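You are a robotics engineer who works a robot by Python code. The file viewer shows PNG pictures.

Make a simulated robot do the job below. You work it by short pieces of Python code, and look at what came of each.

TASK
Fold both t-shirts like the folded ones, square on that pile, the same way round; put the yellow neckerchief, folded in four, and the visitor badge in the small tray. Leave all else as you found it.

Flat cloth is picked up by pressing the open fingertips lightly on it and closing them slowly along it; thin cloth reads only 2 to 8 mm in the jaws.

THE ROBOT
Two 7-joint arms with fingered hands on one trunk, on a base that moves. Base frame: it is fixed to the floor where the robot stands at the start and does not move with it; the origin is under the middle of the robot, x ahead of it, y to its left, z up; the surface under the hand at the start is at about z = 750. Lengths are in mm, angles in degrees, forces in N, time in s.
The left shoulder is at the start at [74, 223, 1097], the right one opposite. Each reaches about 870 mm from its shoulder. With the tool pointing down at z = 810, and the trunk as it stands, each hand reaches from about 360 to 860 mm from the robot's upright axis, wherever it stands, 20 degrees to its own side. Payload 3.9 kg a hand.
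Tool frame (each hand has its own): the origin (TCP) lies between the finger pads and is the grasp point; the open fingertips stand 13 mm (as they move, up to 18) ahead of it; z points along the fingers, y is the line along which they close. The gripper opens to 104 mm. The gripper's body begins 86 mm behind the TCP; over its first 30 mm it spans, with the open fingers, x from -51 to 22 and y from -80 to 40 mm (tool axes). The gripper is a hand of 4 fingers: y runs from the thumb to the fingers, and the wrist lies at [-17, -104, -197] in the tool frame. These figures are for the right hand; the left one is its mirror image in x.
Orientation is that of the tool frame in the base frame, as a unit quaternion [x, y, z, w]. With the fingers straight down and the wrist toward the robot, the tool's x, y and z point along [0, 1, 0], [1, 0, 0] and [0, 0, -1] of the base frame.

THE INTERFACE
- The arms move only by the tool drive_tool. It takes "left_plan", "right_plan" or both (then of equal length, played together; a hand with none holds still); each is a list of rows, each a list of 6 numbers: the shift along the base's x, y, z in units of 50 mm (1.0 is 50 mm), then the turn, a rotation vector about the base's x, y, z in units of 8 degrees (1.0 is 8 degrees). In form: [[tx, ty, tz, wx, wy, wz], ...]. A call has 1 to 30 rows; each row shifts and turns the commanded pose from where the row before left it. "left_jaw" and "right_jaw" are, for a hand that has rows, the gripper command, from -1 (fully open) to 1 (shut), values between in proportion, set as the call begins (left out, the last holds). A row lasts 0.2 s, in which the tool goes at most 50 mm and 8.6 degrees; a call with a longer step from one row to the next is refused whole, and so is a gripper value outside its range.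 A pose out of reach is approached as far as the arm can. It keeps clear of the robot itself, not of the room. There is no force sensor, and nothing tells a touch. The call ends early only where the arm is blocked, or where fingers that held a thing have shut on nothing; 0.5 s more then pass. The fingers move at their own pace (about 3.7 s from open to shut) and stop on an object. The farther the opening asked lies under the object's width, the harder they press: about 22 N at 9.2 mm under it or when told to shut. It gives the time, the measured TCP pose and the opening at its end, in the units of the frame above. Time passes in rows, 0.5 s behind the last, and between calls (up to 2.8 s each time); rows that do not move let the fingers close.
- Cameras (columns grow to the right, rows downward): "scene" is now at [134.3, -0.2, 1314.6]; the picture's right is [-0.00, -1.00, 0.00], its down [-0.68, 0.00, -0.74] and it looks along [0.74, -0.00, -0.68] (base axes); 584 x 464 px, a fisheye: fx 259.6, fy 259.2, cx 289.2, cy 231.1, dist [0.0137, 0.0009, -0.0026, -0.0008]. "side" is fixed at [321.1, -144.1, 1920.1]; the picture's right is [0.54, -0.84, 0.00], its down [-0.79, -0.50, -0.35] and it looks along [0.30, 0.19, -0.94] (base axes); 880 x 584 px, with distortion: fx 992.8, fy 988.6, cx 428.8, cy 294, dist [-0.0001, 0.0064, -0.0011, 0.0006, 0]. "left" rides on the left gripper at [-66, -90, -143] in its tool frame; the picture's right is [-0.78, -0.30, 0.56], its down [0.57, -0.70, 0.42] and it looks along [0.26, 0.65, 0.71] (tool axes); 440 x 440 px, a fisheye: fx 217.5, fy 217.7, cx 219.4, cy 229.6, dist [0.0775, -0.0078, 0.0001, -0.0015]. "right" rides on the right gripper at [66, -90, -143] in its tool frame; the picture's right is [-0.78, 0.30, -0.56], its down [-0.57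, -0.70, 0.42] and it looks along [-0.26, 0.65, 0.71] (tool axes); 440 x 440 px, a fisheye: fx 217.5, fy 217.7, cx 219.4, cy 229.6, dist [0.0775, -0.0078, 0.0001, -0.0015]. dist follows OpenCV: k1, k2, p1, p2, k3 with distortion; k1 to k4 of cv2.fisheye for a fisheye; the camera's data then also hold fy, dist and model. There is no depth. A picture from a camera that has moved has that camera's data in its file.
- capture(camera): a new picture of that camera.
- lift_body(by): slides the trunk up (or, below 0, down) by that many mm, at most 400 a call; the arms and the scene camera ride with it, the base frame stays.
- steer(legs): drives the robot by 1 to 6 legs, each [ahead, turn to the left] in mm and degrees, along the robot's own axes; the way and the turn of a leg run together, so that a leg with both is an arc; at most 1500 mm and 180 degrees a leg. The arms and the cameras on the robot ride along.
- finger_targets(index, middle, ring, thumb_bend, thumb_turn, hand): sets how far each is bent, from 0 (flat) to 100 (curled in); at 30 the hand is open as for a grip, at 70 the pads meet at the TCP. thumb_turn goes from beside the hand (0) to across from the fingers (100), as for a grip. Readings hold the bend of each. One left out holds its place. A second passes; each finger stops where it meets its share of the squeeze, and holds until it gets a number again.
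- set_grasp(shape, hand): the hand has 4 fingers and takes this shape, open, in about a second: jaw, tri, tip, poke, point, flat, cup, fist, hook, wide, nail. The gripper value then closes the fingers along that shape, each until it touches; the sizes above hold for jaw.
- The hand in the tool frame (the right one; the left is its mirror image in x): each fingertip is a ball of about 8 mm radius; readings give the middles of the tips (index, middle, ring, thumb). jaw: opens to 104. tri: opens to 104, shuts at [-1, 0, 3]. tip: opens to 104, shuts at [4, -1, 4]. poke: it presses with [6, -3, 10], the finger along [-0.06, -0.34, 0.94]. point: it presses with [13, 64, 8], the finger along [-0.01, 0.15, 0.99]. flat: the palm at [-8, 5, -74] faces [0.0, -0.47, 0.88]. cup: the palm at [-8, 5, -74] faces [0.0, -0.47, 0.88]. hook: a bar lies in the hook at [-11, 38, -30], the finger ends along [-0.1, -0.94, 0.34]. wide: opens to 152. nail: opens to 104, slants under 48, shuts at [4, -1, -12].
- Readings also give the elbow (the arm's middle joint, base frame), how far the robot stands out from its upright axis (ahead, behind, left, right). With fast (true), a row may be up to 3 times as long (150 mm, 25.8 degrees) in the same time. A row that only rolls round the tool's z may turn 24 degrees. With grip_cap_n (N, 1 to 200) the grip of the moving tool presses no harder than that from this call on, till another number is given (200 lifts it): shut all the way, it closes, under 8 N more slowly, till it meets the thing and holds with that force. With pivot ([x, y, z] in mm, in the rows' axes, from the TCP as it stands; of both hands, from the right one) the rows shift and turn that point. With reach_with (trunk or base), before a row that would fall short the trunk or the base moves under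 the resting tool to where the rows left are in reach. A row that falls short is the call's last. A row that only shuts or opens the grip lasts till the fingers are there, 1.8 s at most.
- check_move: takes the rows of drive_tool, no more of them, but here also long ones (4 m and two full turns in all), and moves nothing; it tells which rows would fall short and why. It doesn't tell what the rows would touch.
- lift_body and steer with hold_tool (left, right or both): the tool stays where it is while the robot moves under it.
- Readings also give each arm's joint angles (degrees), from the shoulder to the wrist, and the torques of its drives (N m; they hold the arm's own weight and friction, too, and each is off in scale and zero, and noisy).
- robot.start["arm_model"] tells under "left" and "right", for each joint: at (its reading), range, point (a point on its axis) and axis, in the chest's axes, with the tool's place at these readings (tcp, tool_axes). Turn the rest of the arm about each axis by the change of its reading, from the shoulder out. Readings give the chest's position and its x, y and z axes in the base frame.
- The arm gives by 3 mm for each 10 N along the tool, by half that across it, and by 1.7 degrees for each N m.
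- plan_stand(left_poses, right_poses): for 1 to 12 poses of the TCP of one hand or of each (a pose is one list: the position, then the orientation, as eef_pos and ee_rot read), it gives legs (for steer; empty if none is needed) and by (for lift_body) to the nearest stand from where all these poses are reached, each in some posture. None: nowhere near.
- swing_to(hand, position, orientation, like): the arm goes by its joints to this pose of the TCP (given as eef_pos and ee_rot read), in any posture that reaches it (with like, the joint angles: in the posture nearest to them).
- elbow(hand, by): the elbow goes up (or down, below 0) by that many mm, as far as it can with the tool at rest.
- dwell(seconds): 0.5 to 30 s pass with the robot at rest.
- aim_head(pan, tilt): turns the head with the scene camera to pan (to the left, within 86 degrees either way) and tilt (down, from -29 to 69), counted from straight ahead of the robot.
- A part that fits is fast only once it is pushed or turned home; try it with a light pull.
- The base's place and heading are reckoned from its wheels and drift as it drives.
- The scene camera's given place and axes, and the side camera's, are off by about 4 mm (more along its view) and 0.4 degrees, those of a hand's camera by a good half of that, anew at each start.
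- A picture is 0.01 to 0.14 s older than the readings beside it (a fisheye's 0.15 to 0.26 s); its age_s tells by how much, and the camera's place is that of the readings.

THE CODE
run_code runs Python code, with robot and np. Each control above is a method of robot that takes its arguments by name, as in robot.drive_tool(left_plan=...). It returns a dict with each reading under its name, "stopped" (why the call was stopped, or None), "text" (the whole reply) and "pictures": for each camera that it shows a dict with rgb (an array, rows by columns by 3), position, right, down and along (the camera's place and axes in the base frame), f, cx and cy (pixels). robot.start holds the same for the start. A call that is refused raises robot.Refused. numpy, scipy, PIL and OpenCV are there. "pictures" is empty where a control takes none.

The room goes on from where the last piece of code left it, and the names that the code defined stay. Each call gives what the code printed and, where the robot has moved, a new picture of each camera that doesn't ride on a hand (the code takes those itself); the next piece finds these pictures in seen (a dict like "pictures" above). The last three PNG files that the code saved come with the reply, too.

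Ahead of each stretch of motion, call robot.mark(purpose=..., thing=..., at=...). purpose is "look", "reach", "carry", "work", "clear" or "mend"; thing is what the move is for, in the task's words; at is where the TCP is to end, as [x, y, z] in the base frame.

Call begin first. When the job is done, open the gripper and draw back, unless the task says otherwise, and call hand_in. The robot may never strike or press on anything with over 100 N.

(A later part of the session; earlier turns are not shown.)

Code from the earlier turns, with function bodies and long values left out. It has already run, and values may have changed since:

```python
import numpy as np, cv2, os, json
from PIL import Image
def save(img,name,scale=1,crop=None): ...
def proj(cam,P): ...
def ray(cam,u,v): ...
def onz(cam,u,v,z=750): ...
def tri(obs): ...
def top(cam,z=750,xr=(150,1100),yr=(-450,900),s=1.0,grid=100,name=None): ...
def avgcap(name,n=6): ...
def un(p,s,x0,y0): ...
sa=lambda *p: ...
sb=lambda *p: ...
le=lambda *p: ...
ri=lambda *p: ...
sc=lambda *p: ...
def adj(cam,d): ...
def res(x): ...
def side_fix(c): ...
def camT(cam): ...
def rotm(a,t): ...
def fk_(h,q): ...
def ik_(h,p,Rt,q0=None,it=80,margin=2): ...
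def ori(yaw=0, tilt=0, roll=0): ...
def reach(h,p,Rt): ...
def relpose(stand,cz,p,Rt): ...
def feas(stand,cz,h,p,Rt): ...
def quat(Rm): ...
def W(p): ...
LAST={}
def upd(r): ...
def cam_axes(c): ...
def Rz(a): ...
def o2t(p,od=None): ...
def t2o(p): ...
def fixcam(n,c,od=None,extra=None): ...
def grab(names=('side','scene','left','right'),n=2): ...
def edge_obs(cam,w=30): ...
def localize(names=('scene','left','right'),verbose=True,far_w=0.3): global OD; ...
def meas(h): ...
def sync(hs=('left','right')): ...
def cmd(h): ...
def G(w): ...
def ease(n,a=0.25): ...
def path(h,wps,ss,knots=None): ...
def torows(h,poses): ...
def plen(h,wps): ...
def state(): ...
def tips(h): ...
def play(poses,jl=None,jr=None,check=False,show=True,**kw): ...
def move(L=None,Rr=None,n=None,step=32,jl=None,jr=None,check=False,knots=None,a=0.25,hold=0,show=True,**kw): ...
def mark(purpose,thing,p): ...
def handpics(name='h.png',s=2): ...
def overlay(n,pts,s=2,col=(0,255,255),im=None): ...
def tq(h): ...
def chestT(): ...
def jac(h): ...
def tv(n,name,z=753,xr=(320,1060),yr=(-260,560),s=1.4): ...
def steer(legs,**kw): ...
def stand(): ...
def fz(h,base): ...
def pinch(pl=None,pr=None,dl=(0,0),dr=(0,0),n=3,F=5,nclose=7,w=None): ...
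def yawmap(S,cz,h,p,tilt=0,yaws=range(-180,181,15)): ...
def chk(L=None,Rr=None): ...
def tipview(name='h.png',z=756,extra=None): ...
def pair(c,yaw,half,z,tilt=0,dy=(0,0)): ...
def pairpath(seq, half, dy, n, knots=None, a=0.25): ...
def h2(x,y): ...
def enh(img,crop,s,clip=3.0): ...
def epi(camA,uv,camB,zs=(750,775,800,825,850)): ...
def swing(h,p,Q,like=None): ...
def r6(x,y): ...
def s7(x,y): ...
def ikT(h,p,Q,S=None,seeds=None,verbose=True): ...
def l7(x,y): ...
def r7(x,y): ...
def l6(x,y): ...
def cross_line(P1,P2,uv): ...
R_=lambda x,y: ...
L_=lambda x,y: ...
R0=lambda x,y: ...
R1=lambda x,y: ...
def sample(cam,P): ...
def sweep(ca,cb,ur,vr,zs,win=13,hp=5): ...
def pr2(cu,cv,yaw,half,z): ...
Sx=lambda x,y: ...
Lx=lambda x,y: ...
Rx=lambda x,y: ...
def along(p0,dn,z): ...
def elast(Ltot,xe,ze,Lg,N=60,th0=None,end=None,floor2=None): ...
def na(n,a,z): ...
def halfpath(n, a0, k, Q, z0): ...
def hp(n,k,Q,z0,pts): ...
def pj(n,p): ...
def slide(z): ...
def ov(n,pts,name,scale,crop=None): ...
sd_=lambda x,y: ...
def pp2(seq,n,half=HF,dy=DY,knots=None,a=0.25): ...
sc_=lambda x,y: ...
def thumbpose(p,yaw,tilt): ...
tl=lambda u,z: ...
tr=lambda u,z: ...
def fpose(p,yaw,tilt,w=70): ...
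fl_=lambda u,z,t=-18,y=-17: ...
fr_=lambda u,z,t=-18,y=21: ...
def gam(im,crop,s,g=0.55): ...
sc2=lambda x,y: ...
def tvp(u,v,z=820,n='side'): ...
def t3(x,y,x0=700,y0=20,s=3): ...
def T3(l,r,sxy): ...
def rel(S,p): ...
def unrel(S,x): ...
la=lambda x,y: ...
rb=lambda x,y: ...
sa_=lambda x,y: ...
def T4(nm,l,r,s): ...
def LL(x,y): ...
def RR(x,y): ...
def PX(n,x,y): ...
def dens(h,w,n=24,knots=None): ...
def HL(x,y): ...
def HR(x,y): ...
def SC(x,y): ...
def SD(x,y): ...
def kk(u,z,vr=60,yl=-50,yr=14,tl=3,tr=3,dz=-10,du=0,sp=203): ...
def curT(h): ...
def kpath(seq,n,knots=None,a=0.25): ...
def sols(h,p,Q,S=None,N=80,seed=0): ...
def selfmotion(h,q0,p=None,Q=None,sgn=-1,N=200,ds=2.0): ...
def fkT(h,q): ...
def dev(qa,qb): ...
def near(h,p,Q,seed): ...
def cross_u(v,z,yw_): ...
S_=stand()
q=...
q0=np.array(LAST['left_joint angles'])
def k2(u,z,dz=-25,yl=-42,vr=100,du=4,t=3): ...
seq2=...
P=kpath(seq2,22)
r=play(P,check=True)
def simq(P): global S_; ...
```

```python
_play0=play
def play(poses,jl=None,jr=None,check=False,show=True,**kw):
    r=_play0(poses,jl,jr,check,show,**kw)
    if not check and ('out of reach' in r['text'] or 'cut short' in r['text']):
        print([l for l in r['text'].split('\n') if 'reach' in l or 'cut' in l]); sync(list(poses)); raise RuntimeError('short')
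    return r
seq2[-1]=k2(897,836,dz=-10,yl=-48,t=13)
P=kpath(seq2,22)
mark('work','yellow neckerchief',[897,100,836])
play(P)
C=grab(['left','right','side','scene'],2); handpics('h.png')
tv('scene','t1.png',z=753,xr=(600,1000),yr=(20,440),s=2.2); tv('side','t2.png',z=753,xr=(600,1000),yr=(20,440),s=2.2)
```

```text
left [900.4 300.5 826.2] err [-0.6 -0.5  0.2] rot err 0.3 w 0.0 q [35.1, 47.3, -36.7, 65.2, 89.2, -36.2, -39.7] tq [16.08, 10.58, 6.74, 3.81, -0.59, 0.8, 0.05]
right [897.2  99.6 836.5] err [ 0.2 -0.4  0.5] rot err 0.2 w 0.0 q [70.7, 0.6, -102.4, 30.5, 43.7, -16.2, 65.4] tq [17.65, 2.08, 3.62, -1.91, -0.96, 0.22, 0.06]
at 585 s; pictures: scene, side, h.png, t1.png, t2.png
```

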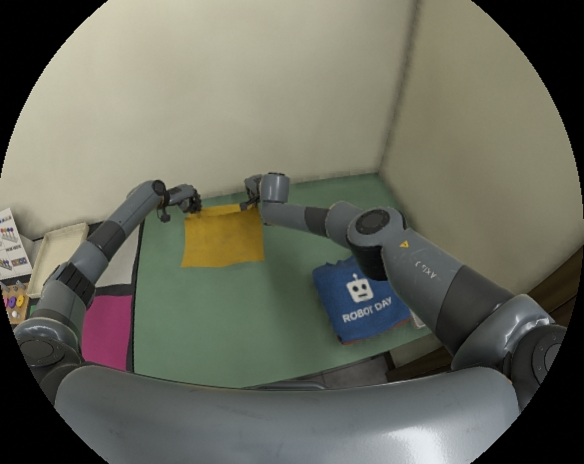

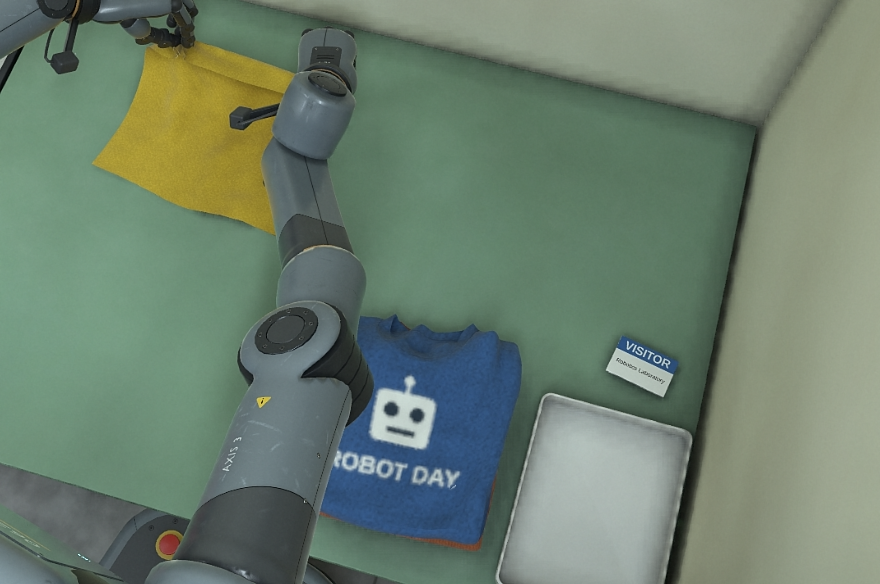

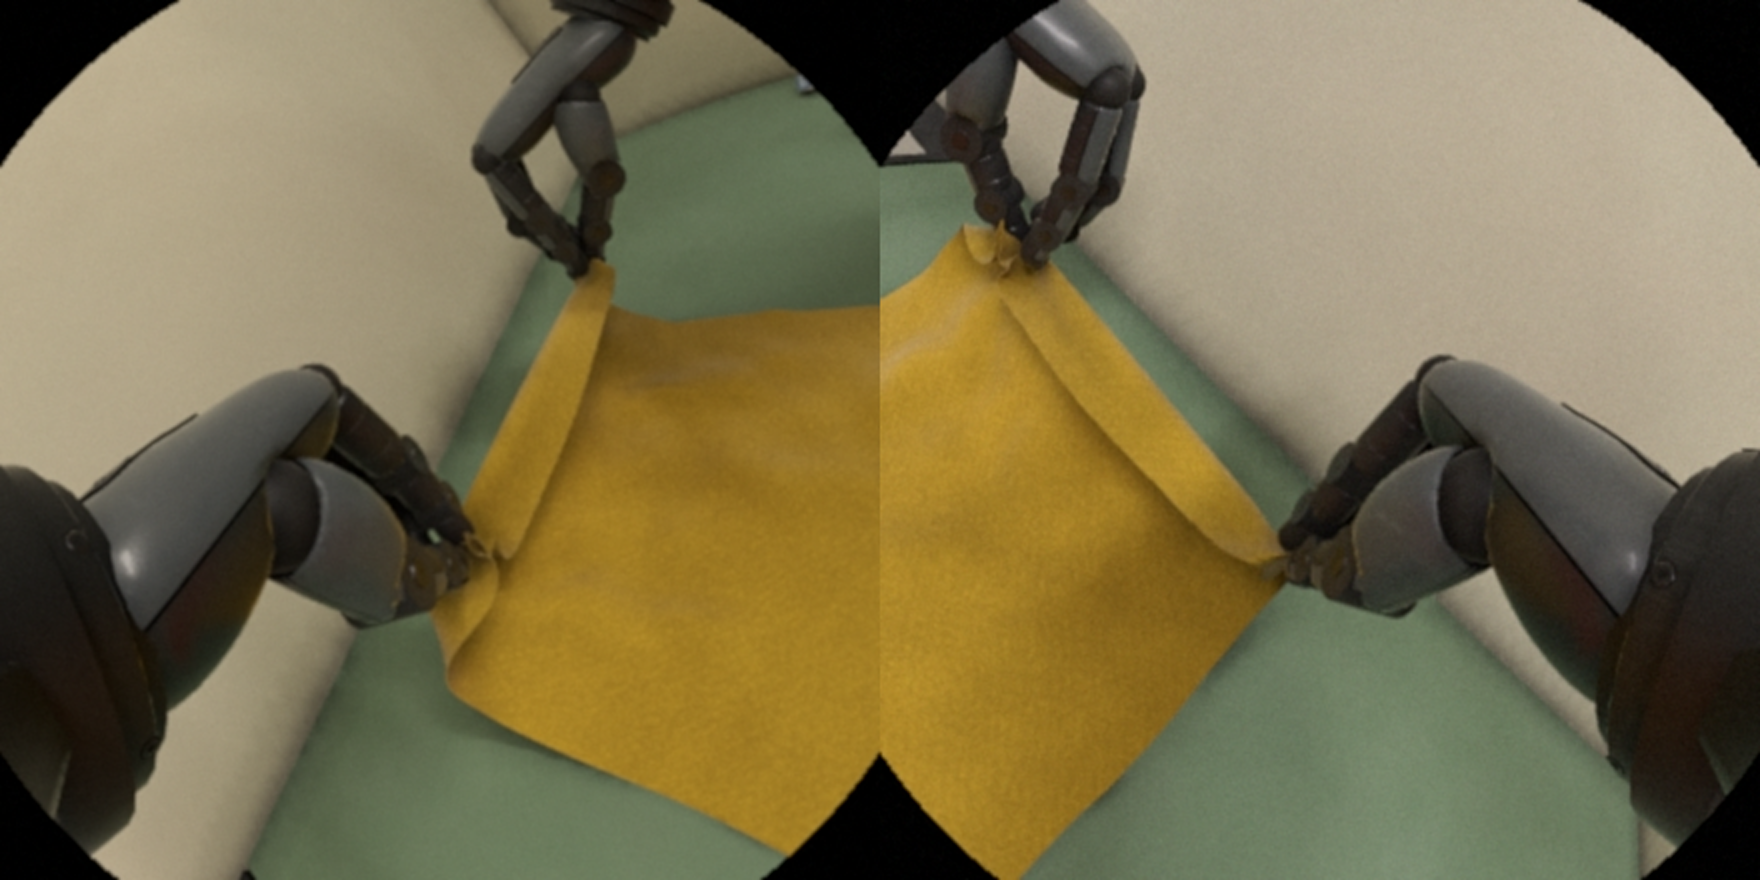

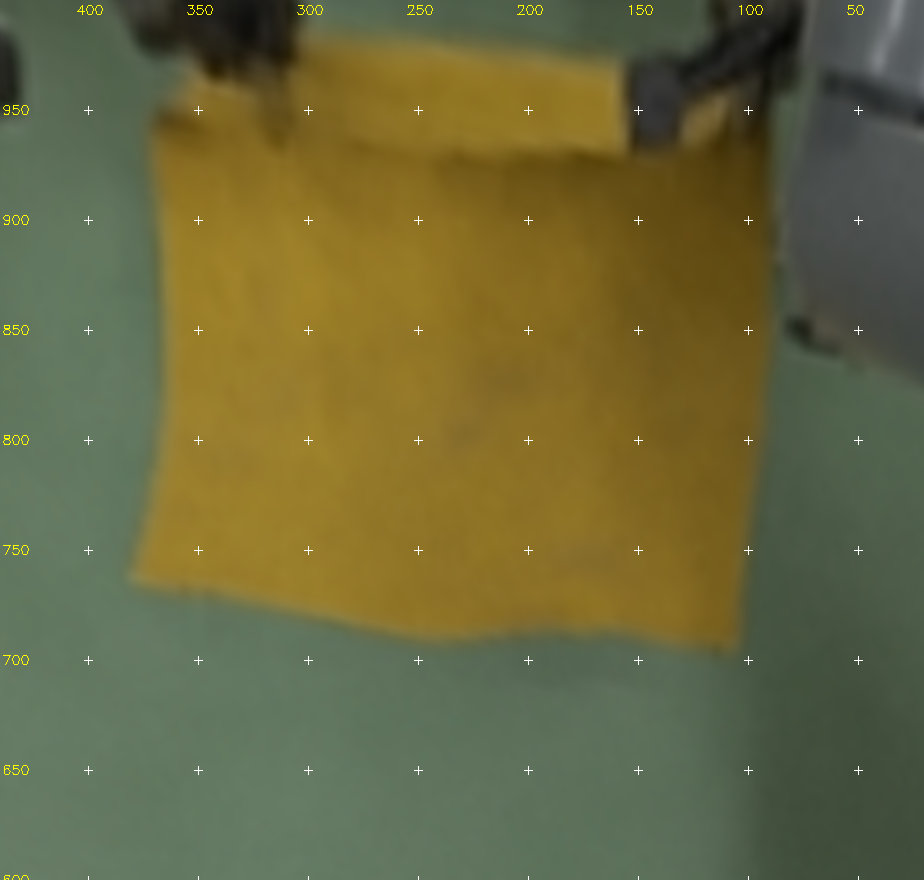

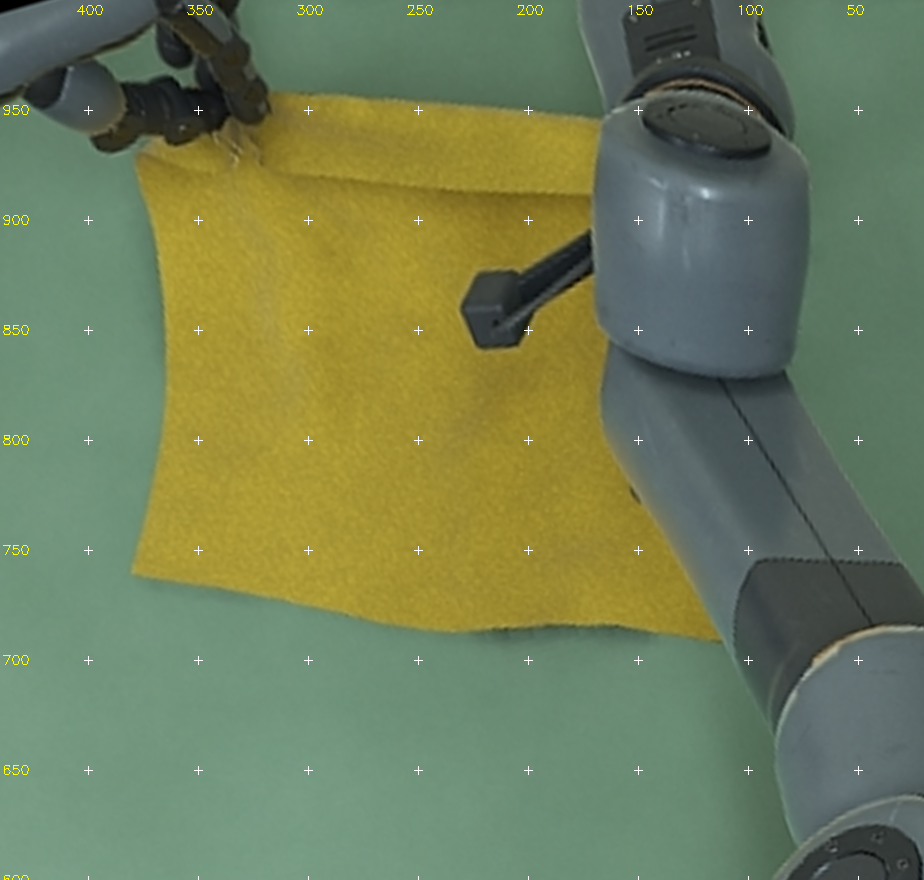

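```python
BR_=np.array([707,105.]);BL_=np.array([739,380.]); e_=(BL_-BR_)/np.linalg.norm(BL_-BR_); n_=np.array([e_[1],-e_[0]])
def kf(s,h,yl,yr=10,t=3,ds=8,dh=-8,w0=13,sp=200):
    a=BR_+(w0+sp)*e_+(s+ds)*n_; b=BR_+w0*e_+s*n_
    return [a[0],a[1],756+h+dh,yl,t,b[0],b[1],756+h,yr,t]
seq=[kf(150,100,-54,13,10,ds=-8),kf(100,98,-64,12,7,ds=2),kf(58,62,-74,10,4,dh=-6),kf(34,30,-80,9,3,dh=-4)]
P=kpath(seq,18)
print([int(np.linalg.norm(a[0]-b[0])) for a,b in zip(P['left'],P['right'])])
r=play(P,check=True); simq(P)
```

```text
[201, 200, 200, 200, 200, 200, 200, 200, 200, 200, 200, 200, 200, 200, 200, 200, 200, 200]
every row is in reach
left fingertips at the last pose, as now bent (base frame): [[651.0, 503.0, 778.0], [665.0, 514.0, 779.0], [680.0, 525.0, 781.0], [652.0, 519.0, 780.0]]
right fingertips at the last pose, as now bent (base frame): [[678.0, 321.0, 783.0], [684.0, 304.0, 783.0], [693.0, 288.0, 786.0], [674.0, 309.0, 783.0]]
left
[[899. 301. 829.  35.  48. -37.  66.  89. -36. -39.   0.]
 [873. 300. 848.  33.  53. -37.  74.  90. -41. -38.   0.]
 [833. 305. 846.  31.  56. -36.  79.  94. -48. -47.   0.]
 [799. 309. 814.  29.  55. -37.  79.  97. -52. -57.   0.]
 [775. 311. 785.  27.  54. -38.  77.  98. -54. -64.   0.]
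 [773. 312. 782.  27.  54. -38.  77.  98. -55. -65.   0.]]
right
[[ 894.  100.  838.   71.    2. -102.   34.   42.  -17.   67.    0.]
 [ 858.  101.  856.   72.   15.  -98.   57.   33.  -29.   75.    0.]
 [ 807.  106.  854.   71.   22.  -97.   73.   29.  -38.   80.    0.]
 [ 768.  111.  821.   68.   22.  -98.   77.   26.  -42.   84.    0.]
 [ 744.  114.  789.   64.   21.  -99.   77.   21.  -44.   88.    0.]
 [ 742.  114.  786.   64.   21.  -99.   77.   21.  -44.   88.    0.]]
at 585 s; pictures: scene, side
```

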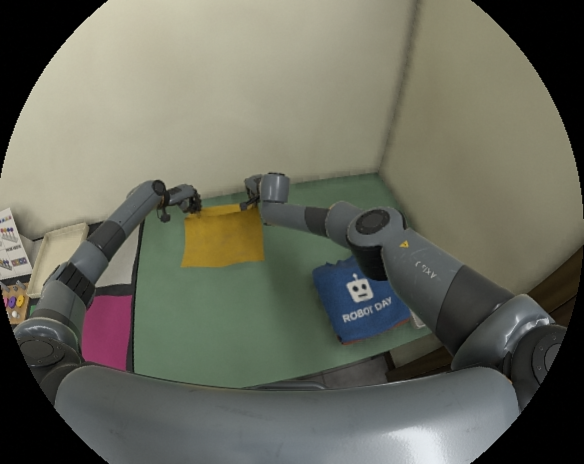

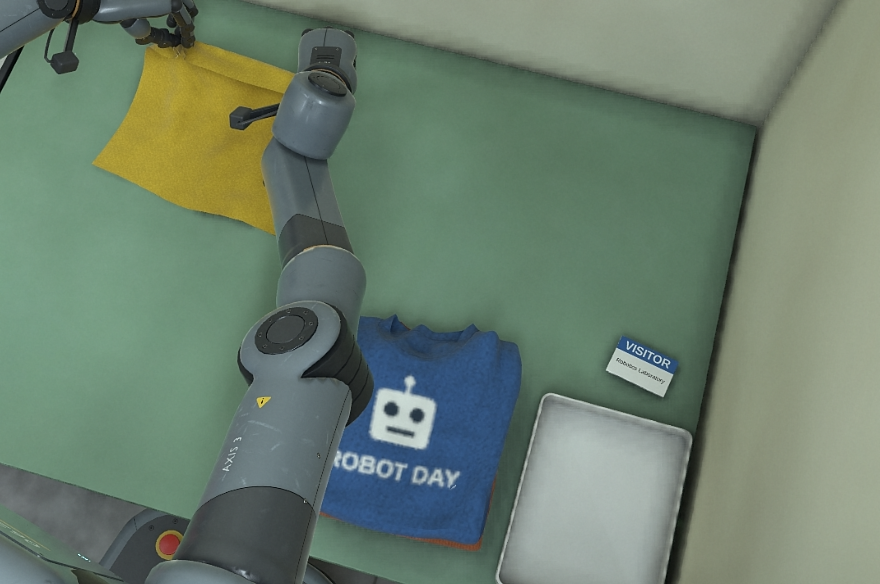

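```python
mark('work','yellow neckerchief',[721,116,770])
play(P)
C=grab(['left','right','side','scene'],2); handpics('h.png')
tv('scene','t1.png',z=753,xr=(640,940),yr=(50,440),s=2.4); tv('side','t2.png',z=753,xr=(640,940),yr=(50,440),s=2.4)
```

```text
left [772.6 311.3 781.9] err [-0.7 -0.5 -0.1] rot err 0.5 w 0.0 q [27.2, 53.4, -38.2, 77.0, 97.9, -54.2, -64.8] tq [14.16, 10.37, 7.37, 3.11, -0.3, 0.26, 0.01]
right [742.8 112.9 786.9] err [ 0.5 -1.1  0.9] rot err 0.3 w 0.0 q [65.3, 20.8, -101.3, 76.5, 20.8, -42.8, 89.8] tq [14.66, 2.76, 6.91, 1.38, -1.17, -0.16, 0.02]
at 590 s; pictures: scene, side, h.png, t1.png, t2.png
```

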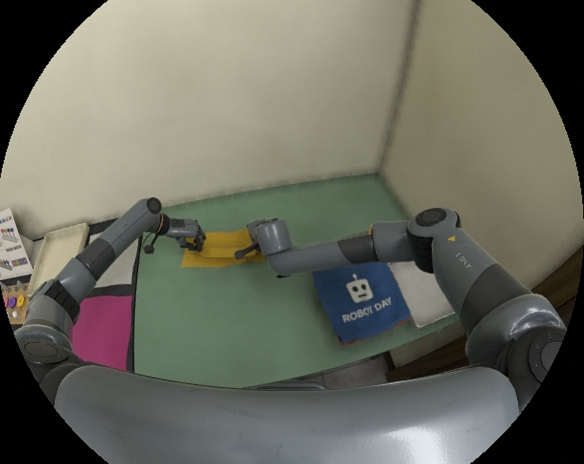

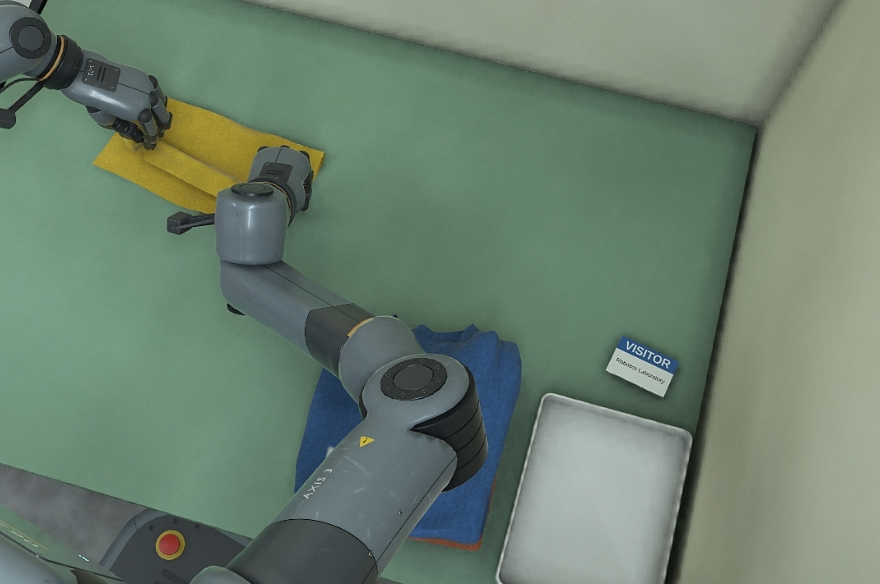

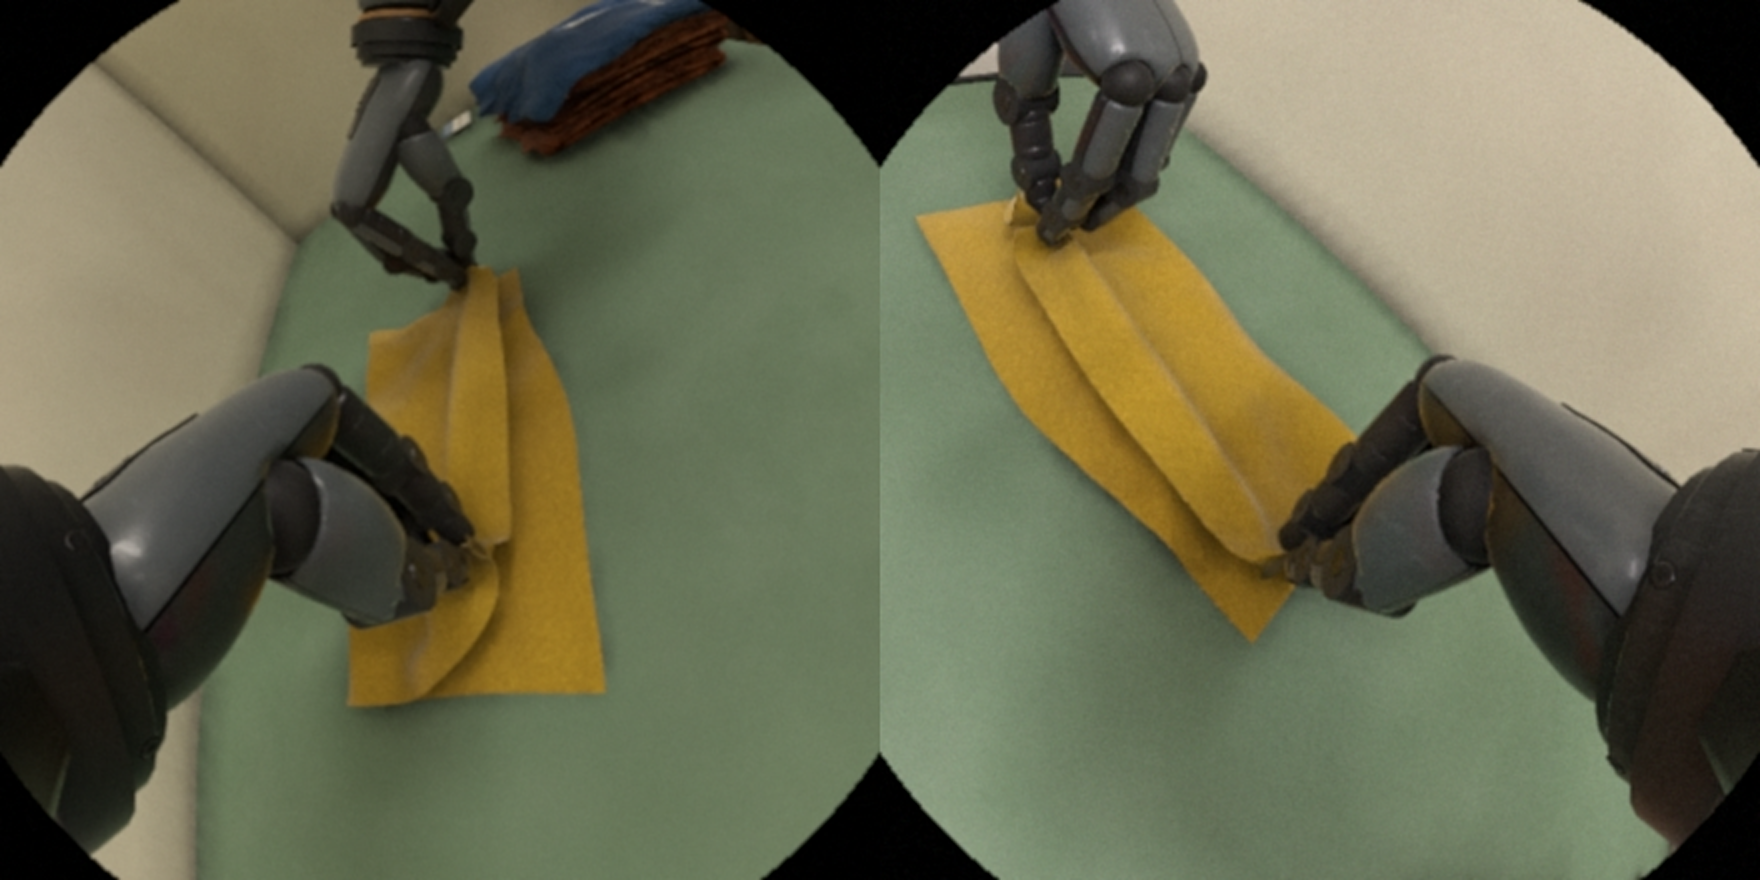

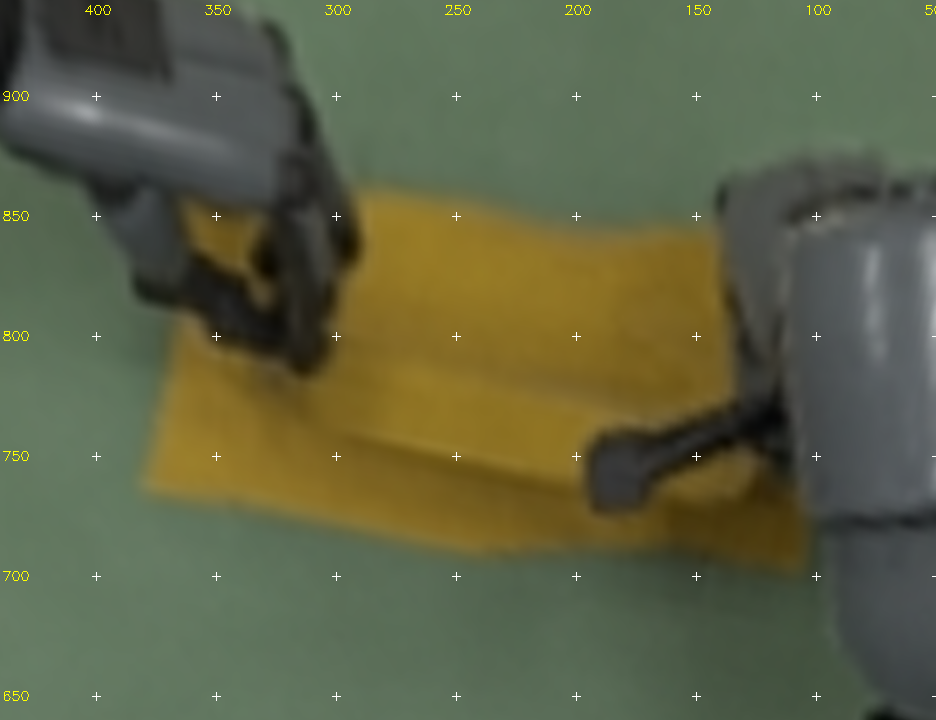

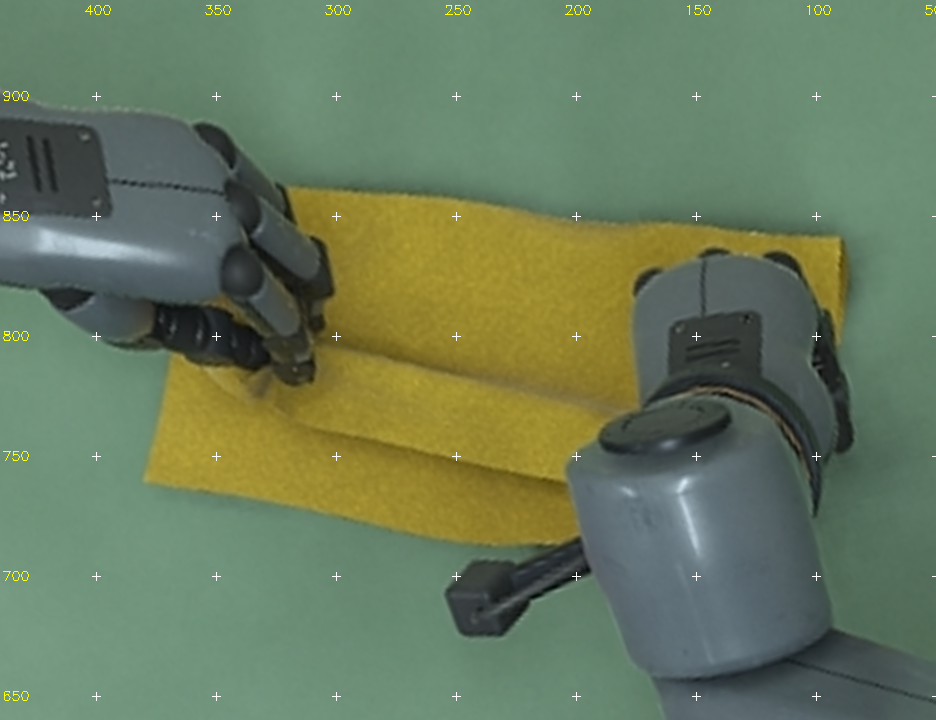

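```python
def sw(p): d=np.array(p[:2])-BR_; return np.array([d@n_,d@e_]).round(1)
print('BL left',sw(onz(*HL(605,692),750)),'BR right',sw(onz(*HR(1254,641),755)),'crease L',sw(onz(*HL(349,705),757)),'BL right',sw(onz(*HR(917,216),755)),'BR left',sw(onz(*HL(518,270),750)))
for nm,l,r in[('edge near L pinch',(510,540),(1015,255)),('edge R kink',(497,275),(1250,562))]:
    p,e=tri([HL(*l),HR(*r)]); print(nm,p.round(),sw(p),e)
for z in (765,772,778): print(z,[sw(onz(*HL(*x),z)) for x in[(511,500),(508,400),(500,320)]],[sw(onz(*HR(*x),z+4)) for x in[(1065,350),(1140,455),(1215,540)]])
print('lower edge',[sw(onz(*HL(*x),750)) for x in[(590,560),(578,450),(567,395),(535,335)]],[sw(onz(*HR(*x),755)) for x in[(1020,405),(1100,485),(1170,545)]])
print(sw(meas('left')[0]),sw(meas('right')[0]))
Image.fromarray(np.hstack([gam(C['left']['rgb'],(165,240,315,370),6,0.7),gam(C['right']['rgb'],(130,230,260,360),6,0.7)])).save('h.png')
```

```text
BL left [ -3.5 271.5] BR right [-0.4 -4.5] crease L [122.4 267.8] BL right [  3.4 274.5] BR left [-5.8 -8.5]
edge near L pinch [756. 306. 769.] [ 25.1 205.7] [3.8 3.8]
edge R kink [717. 128. 776.] [ 7.3 23.7] [5. 5.]
765 [array([ 20.2, 186. ]), array([ 14.4, 127.5]), array([10.6, 60.1])] [array([ 19. , 143.4]), array([13.9, 84.5]), array([12.9, 38.2])]
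772 [array([ 17.1, 190.3]), array([ 11.6, 134.4]), array([ 8. , 70.1])] [array([ 14.6, 139. ]), array([ 9.7, 82.8]), array([ 8.8, 38.6])]
778 [array([ 14.5, 194.1]), array([  9.2, 140.4]), array([ 5.8, 78.6])] [array([ 10.9, 135.3]), array([ 6.2, 81.4]), array([ 5.3, 38.9])]
lower edge [array([ -6.2, 217.8]), array([-11.7, 162.7]), array([-13.5, 127.1]), array([-4.8, 70.3])] [array([ -7.4, 136.5]), array([-2. , 87.3]), array([ 3.4, 49.3])]
[ 41.4 212.5] [34.7 12. ]
at 590 s; pictures: h.png
```

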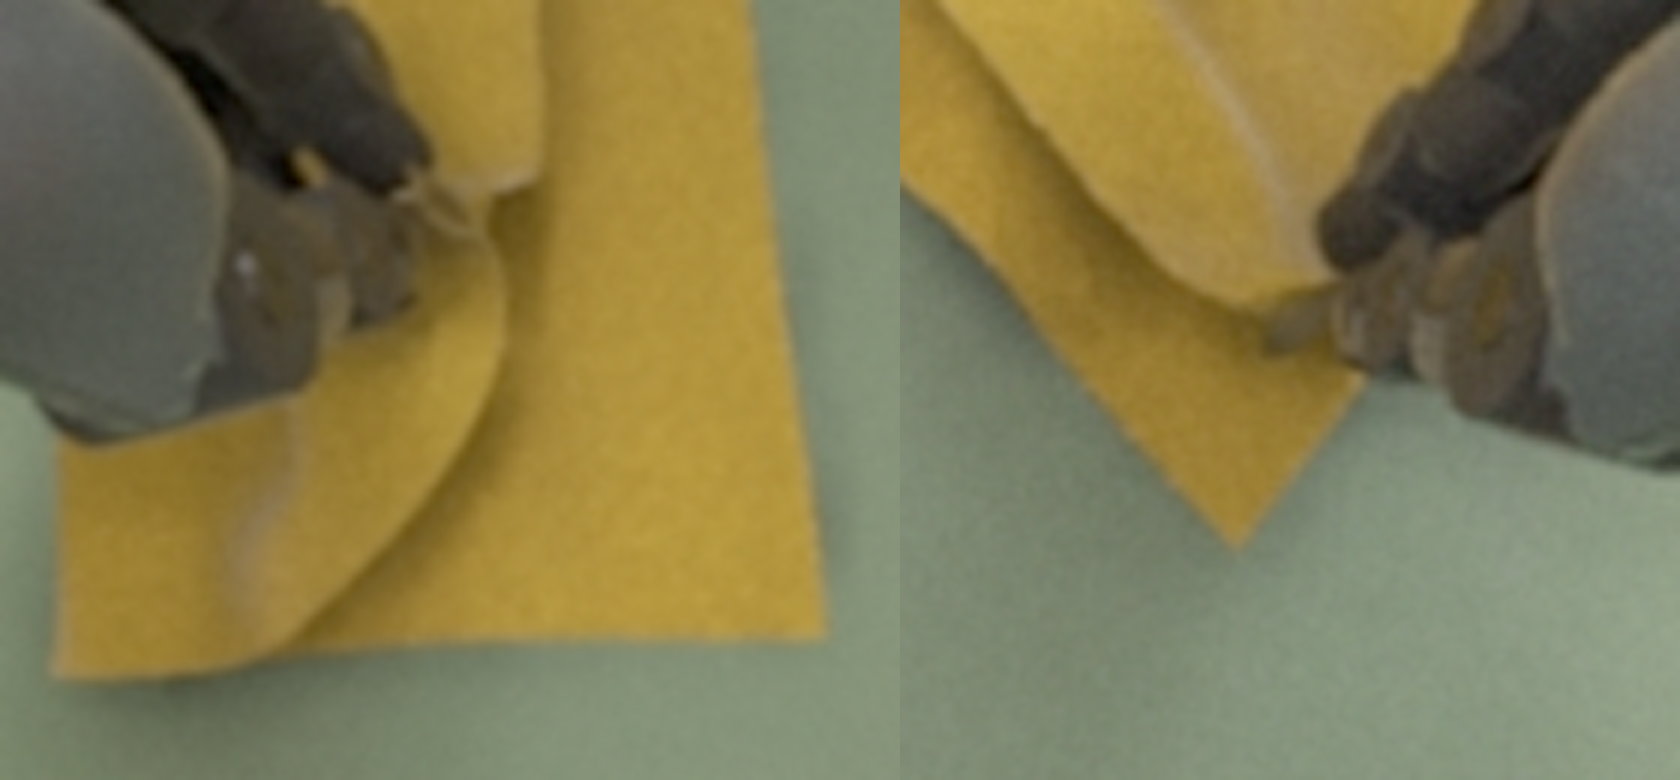

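```python
def SW(s,w,z): p=BR_+w*e_+s*n_; return [p[0],p[1],z]
seq=[SW(24,210,773)+[-89,3]+SW(26,10,778)+[8,2.5],SW(18,209,764)+[-95,3]+SW(23,9,770)+[7,2]]
P=kpath(seq,6)
r=play(P,check=True)
if 'every row' in r['text']: play(P)
C=grab(['left','right','side'],2); handpics('h.png'); print(tips('left'),tips('right'))
tv('side','t2.png',z=753,xr=(640,940),yr=(50,440),s=2.4)
```

```text
every row is in reach
left fingertips at the last pose, as now bent (base frame): [[625.0, 497.0, 761.0], [643.0, 502.0, 761.0], [660.0, 510.0, 763.0], [631.0, 511.0, 762.0]]
right fingertips at the last pose, as now bent (base frame): [[668.0, 315.0, 767.0], [674.0, 297.0, 767.0], [682.0, 281.0, 770.0], [664.0, 303.0, 767.0]]
left [749.2 310.  764.6] err [ 0.1 -0.5  0.6] rot err 0.1 w 0.0 q [29.0, 50.2, -38.8, 71.6, 100.7, -63.8, -80.8] tq [13.8, 9.64, 6.28, 3.54, -0.07, 0.05, 0.06]
right [731.5 109.6 770.9] err [ 0.6 -1.7  0.9] rot err 0.3 w 0.0 q [63.3, 20.2, -101.3, 76.0, 19.9, -44.4, 91.1] tq [14.19, 0.78, 6.32, 2.14, -1.13, -0.05, 0.08]
[[741.74 304.45 761.1 ]
 [759.84 304.79 761.62]
 [778.36 306.49 763.88]
 [751.01 315.12 761.73]] [[732.1  117.05 766.73]
 [730.99  99.08 767.37]
 [735.34  81.19 770.32]
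 [723.76 106.23 767.  ]]
at 591 s; pictures: scene, side, h.png, t2.png
```

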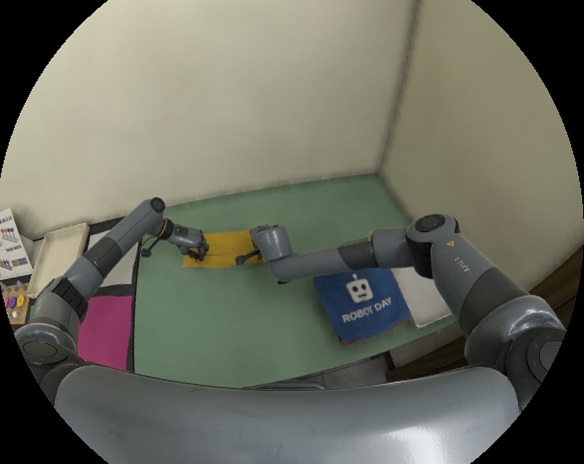

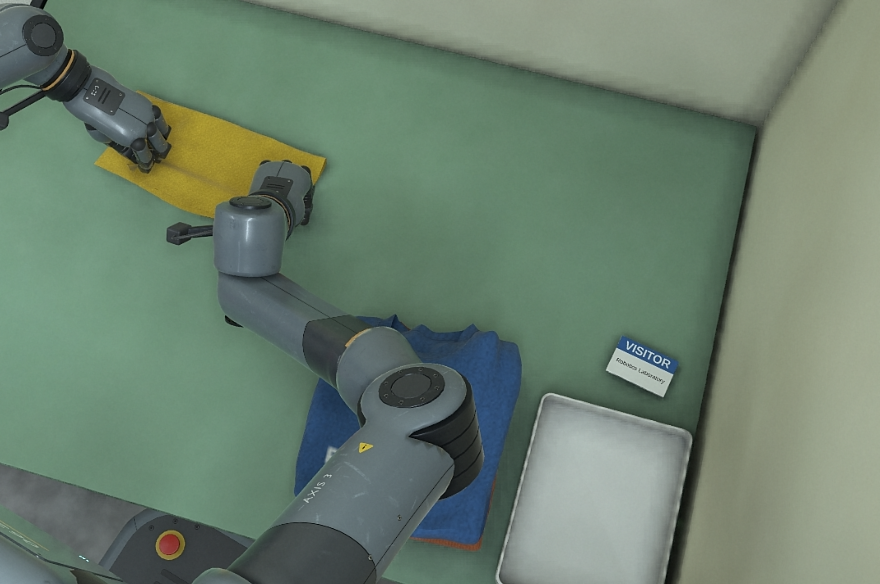

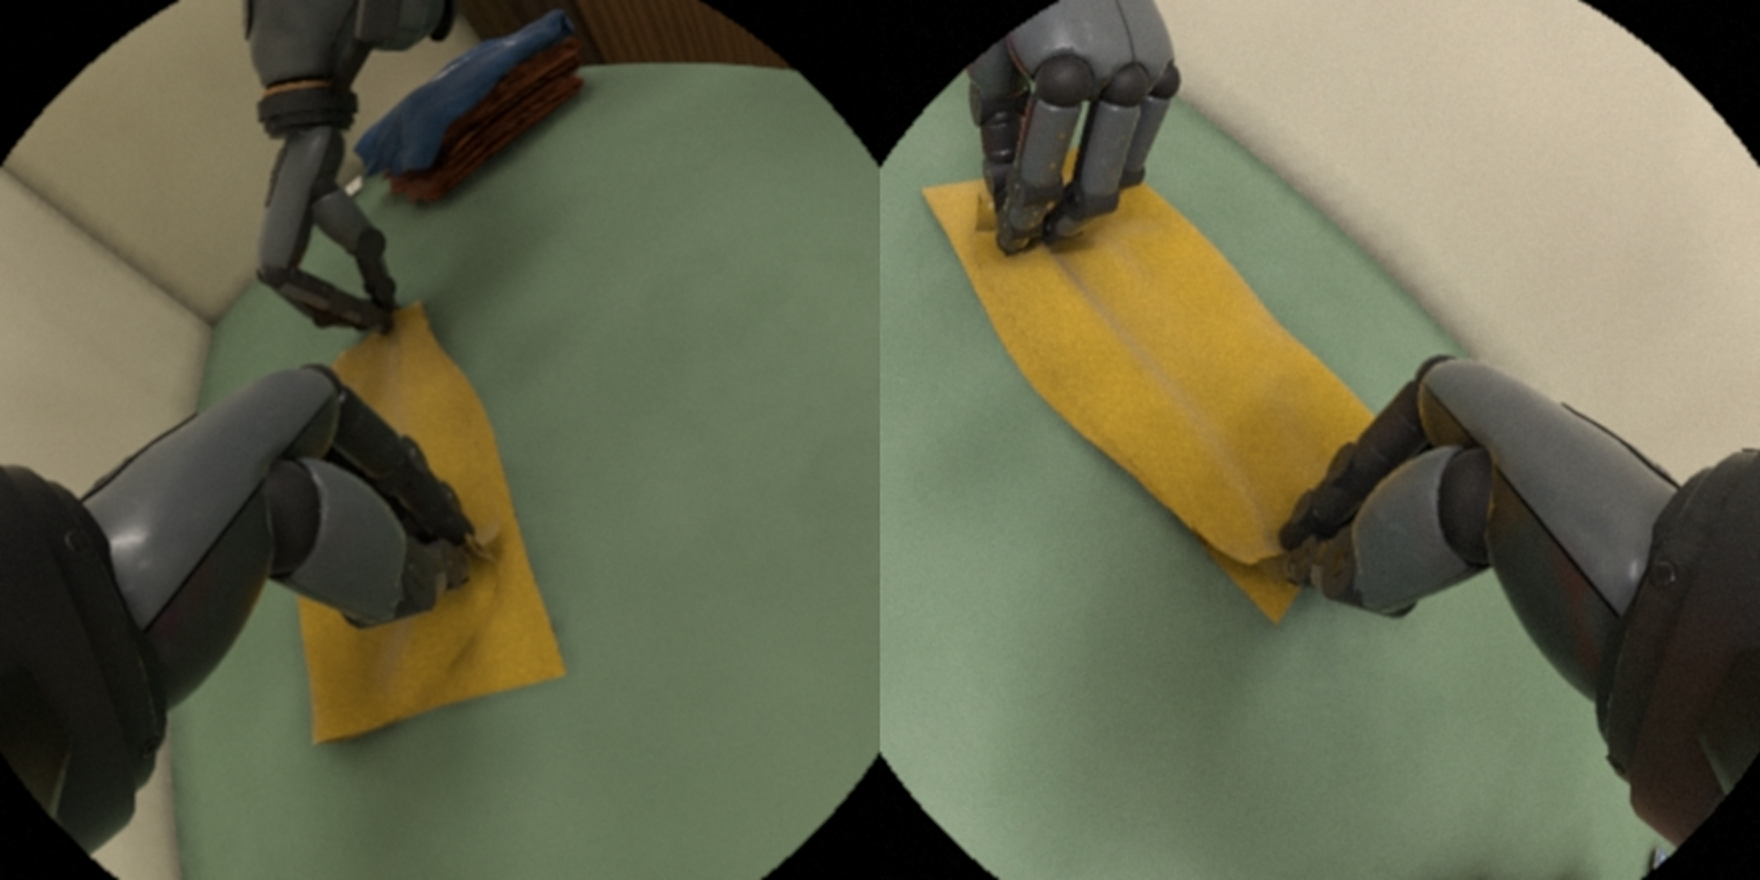

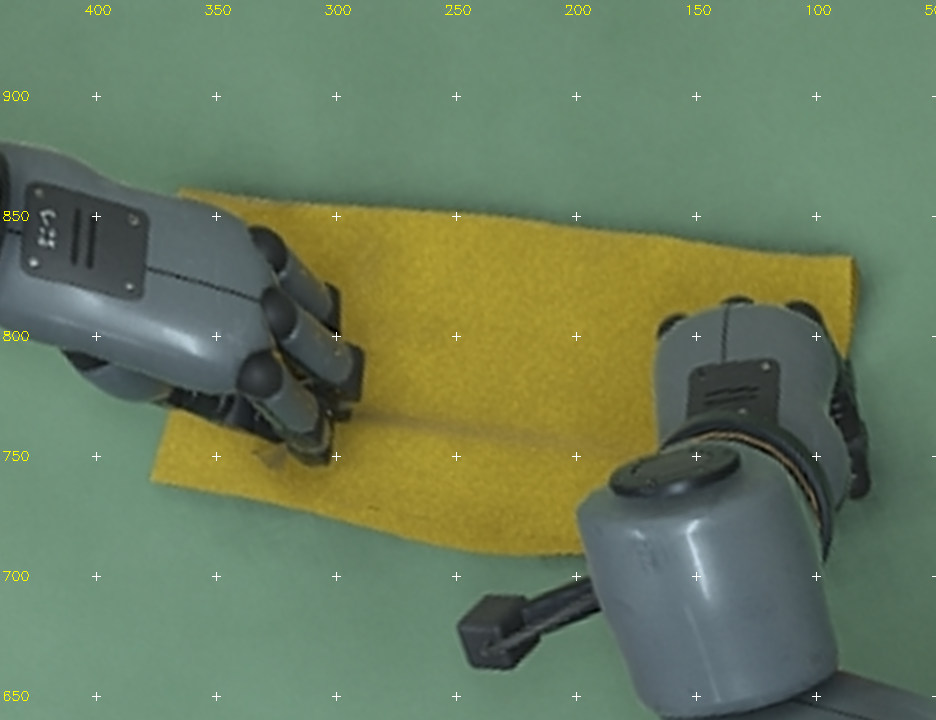

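```python
mark('clear','yellow neckerchief',SW(16,221,761))
move(L=[(SW(17,209,761.5),ori(-95,3.5))],n=1,show=False)
move(L=[(SW(16,222,761),ori(-95,3.5))],n=5,jl=G(24),a=0.1)
C=grab(['left','right','side'],2); print([sw(t) for t in tips('left')])
Image.fromarray(np.hstack([gam(C['left']['rgb'],(140,230,310,390),5,0.7),gam(C['side']['rgb'],(80,100,200,200),8,0.7)])).save('h.png')
```

```text
left [748.4 323.8 762.6] err [-0.2  0.1  1.6] rot err 0.3 w 25.9 q [28.4, 50.6, -37.8, 70.2, 101.7, -64.8, -83.0] tq [13.23, 8.56, 6.12, 3.1, 0.23, 0.04, -0.01]
right [731.2 109.7 770.5] err [ 0.3 -1.6  0.5] rot err 0.2 w 0.0 q [63.2, 20.2, -101.3, 76.0, 19.9, -44.4, 91.1] tq [15.07, 1.68, 6.57, 2.48, -1.11, 0.0, 0.07]
[array([  7.7, 202.4]), array([ 28.3, 202.4]), array([ 47.2, 205.3]), array([ 15.1, 238.6])]
at 594 s; pictures: scene, side, h.png
```

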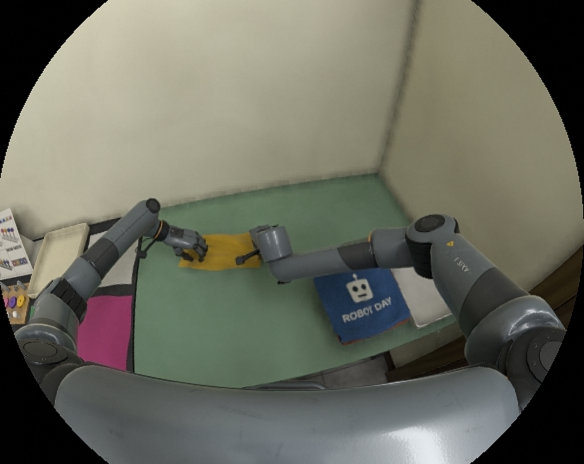

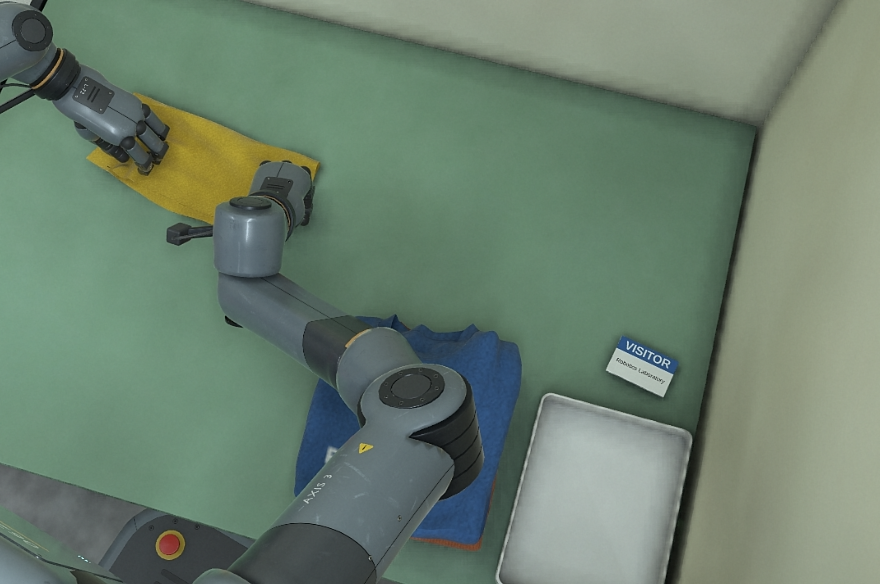

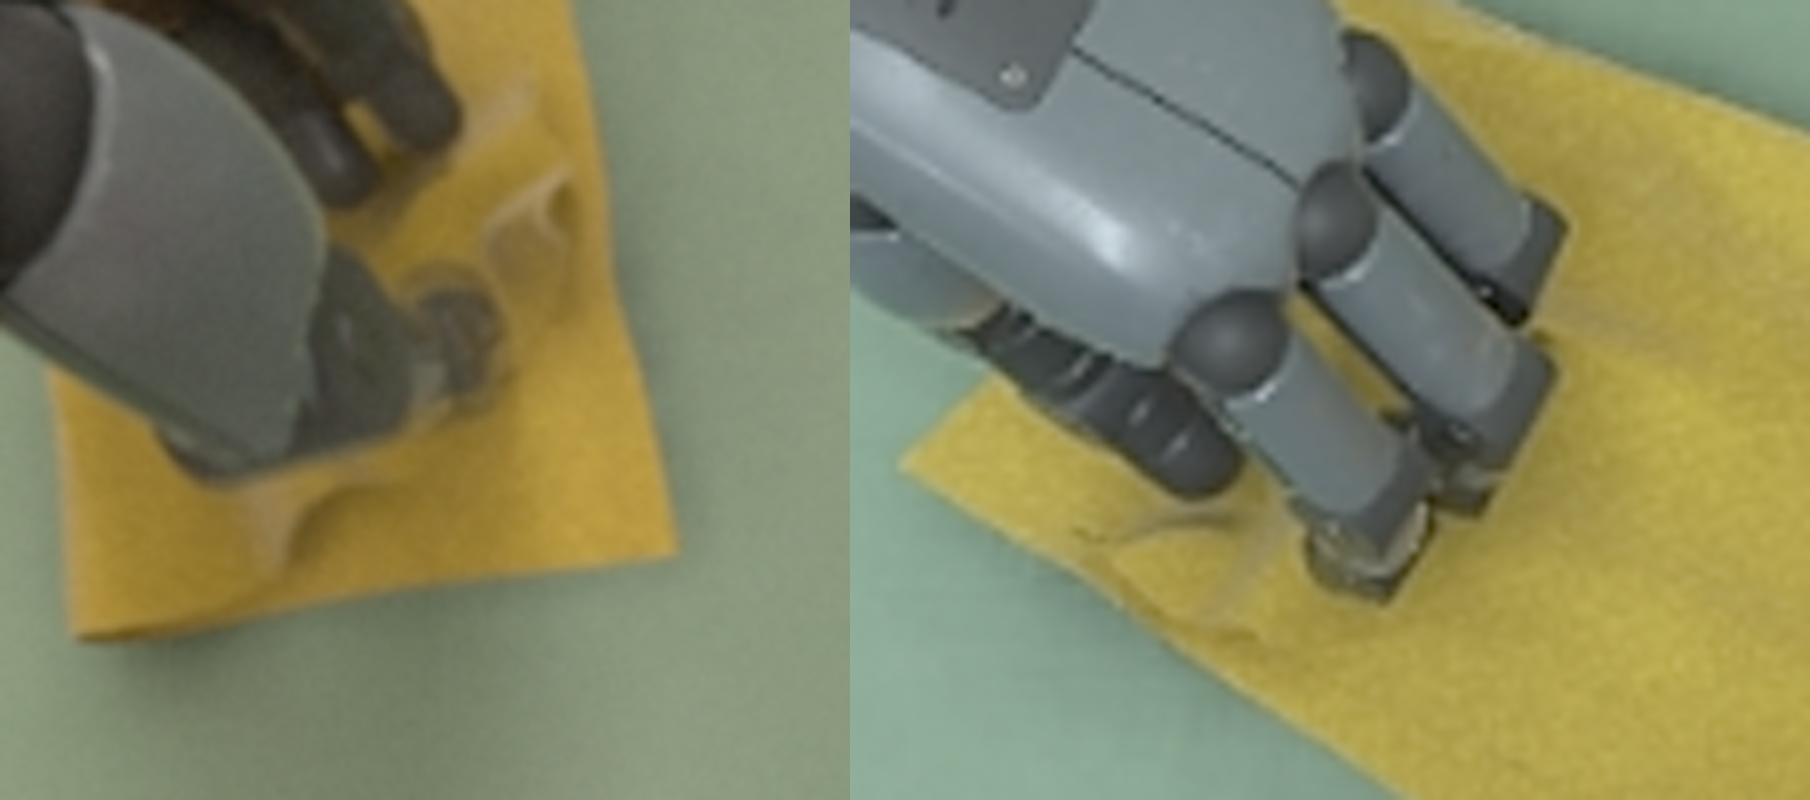

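```python
handpics('h.png')
tv('left','t1.png',z=753,xr=(690,890),yr=(260,420),s=5); tv('right','t3.png',z=757,xr=(670,870),yr=(50,210),s=5)
```

```text
at 594 s; pictures: h.png, t1.png, t3.png
```

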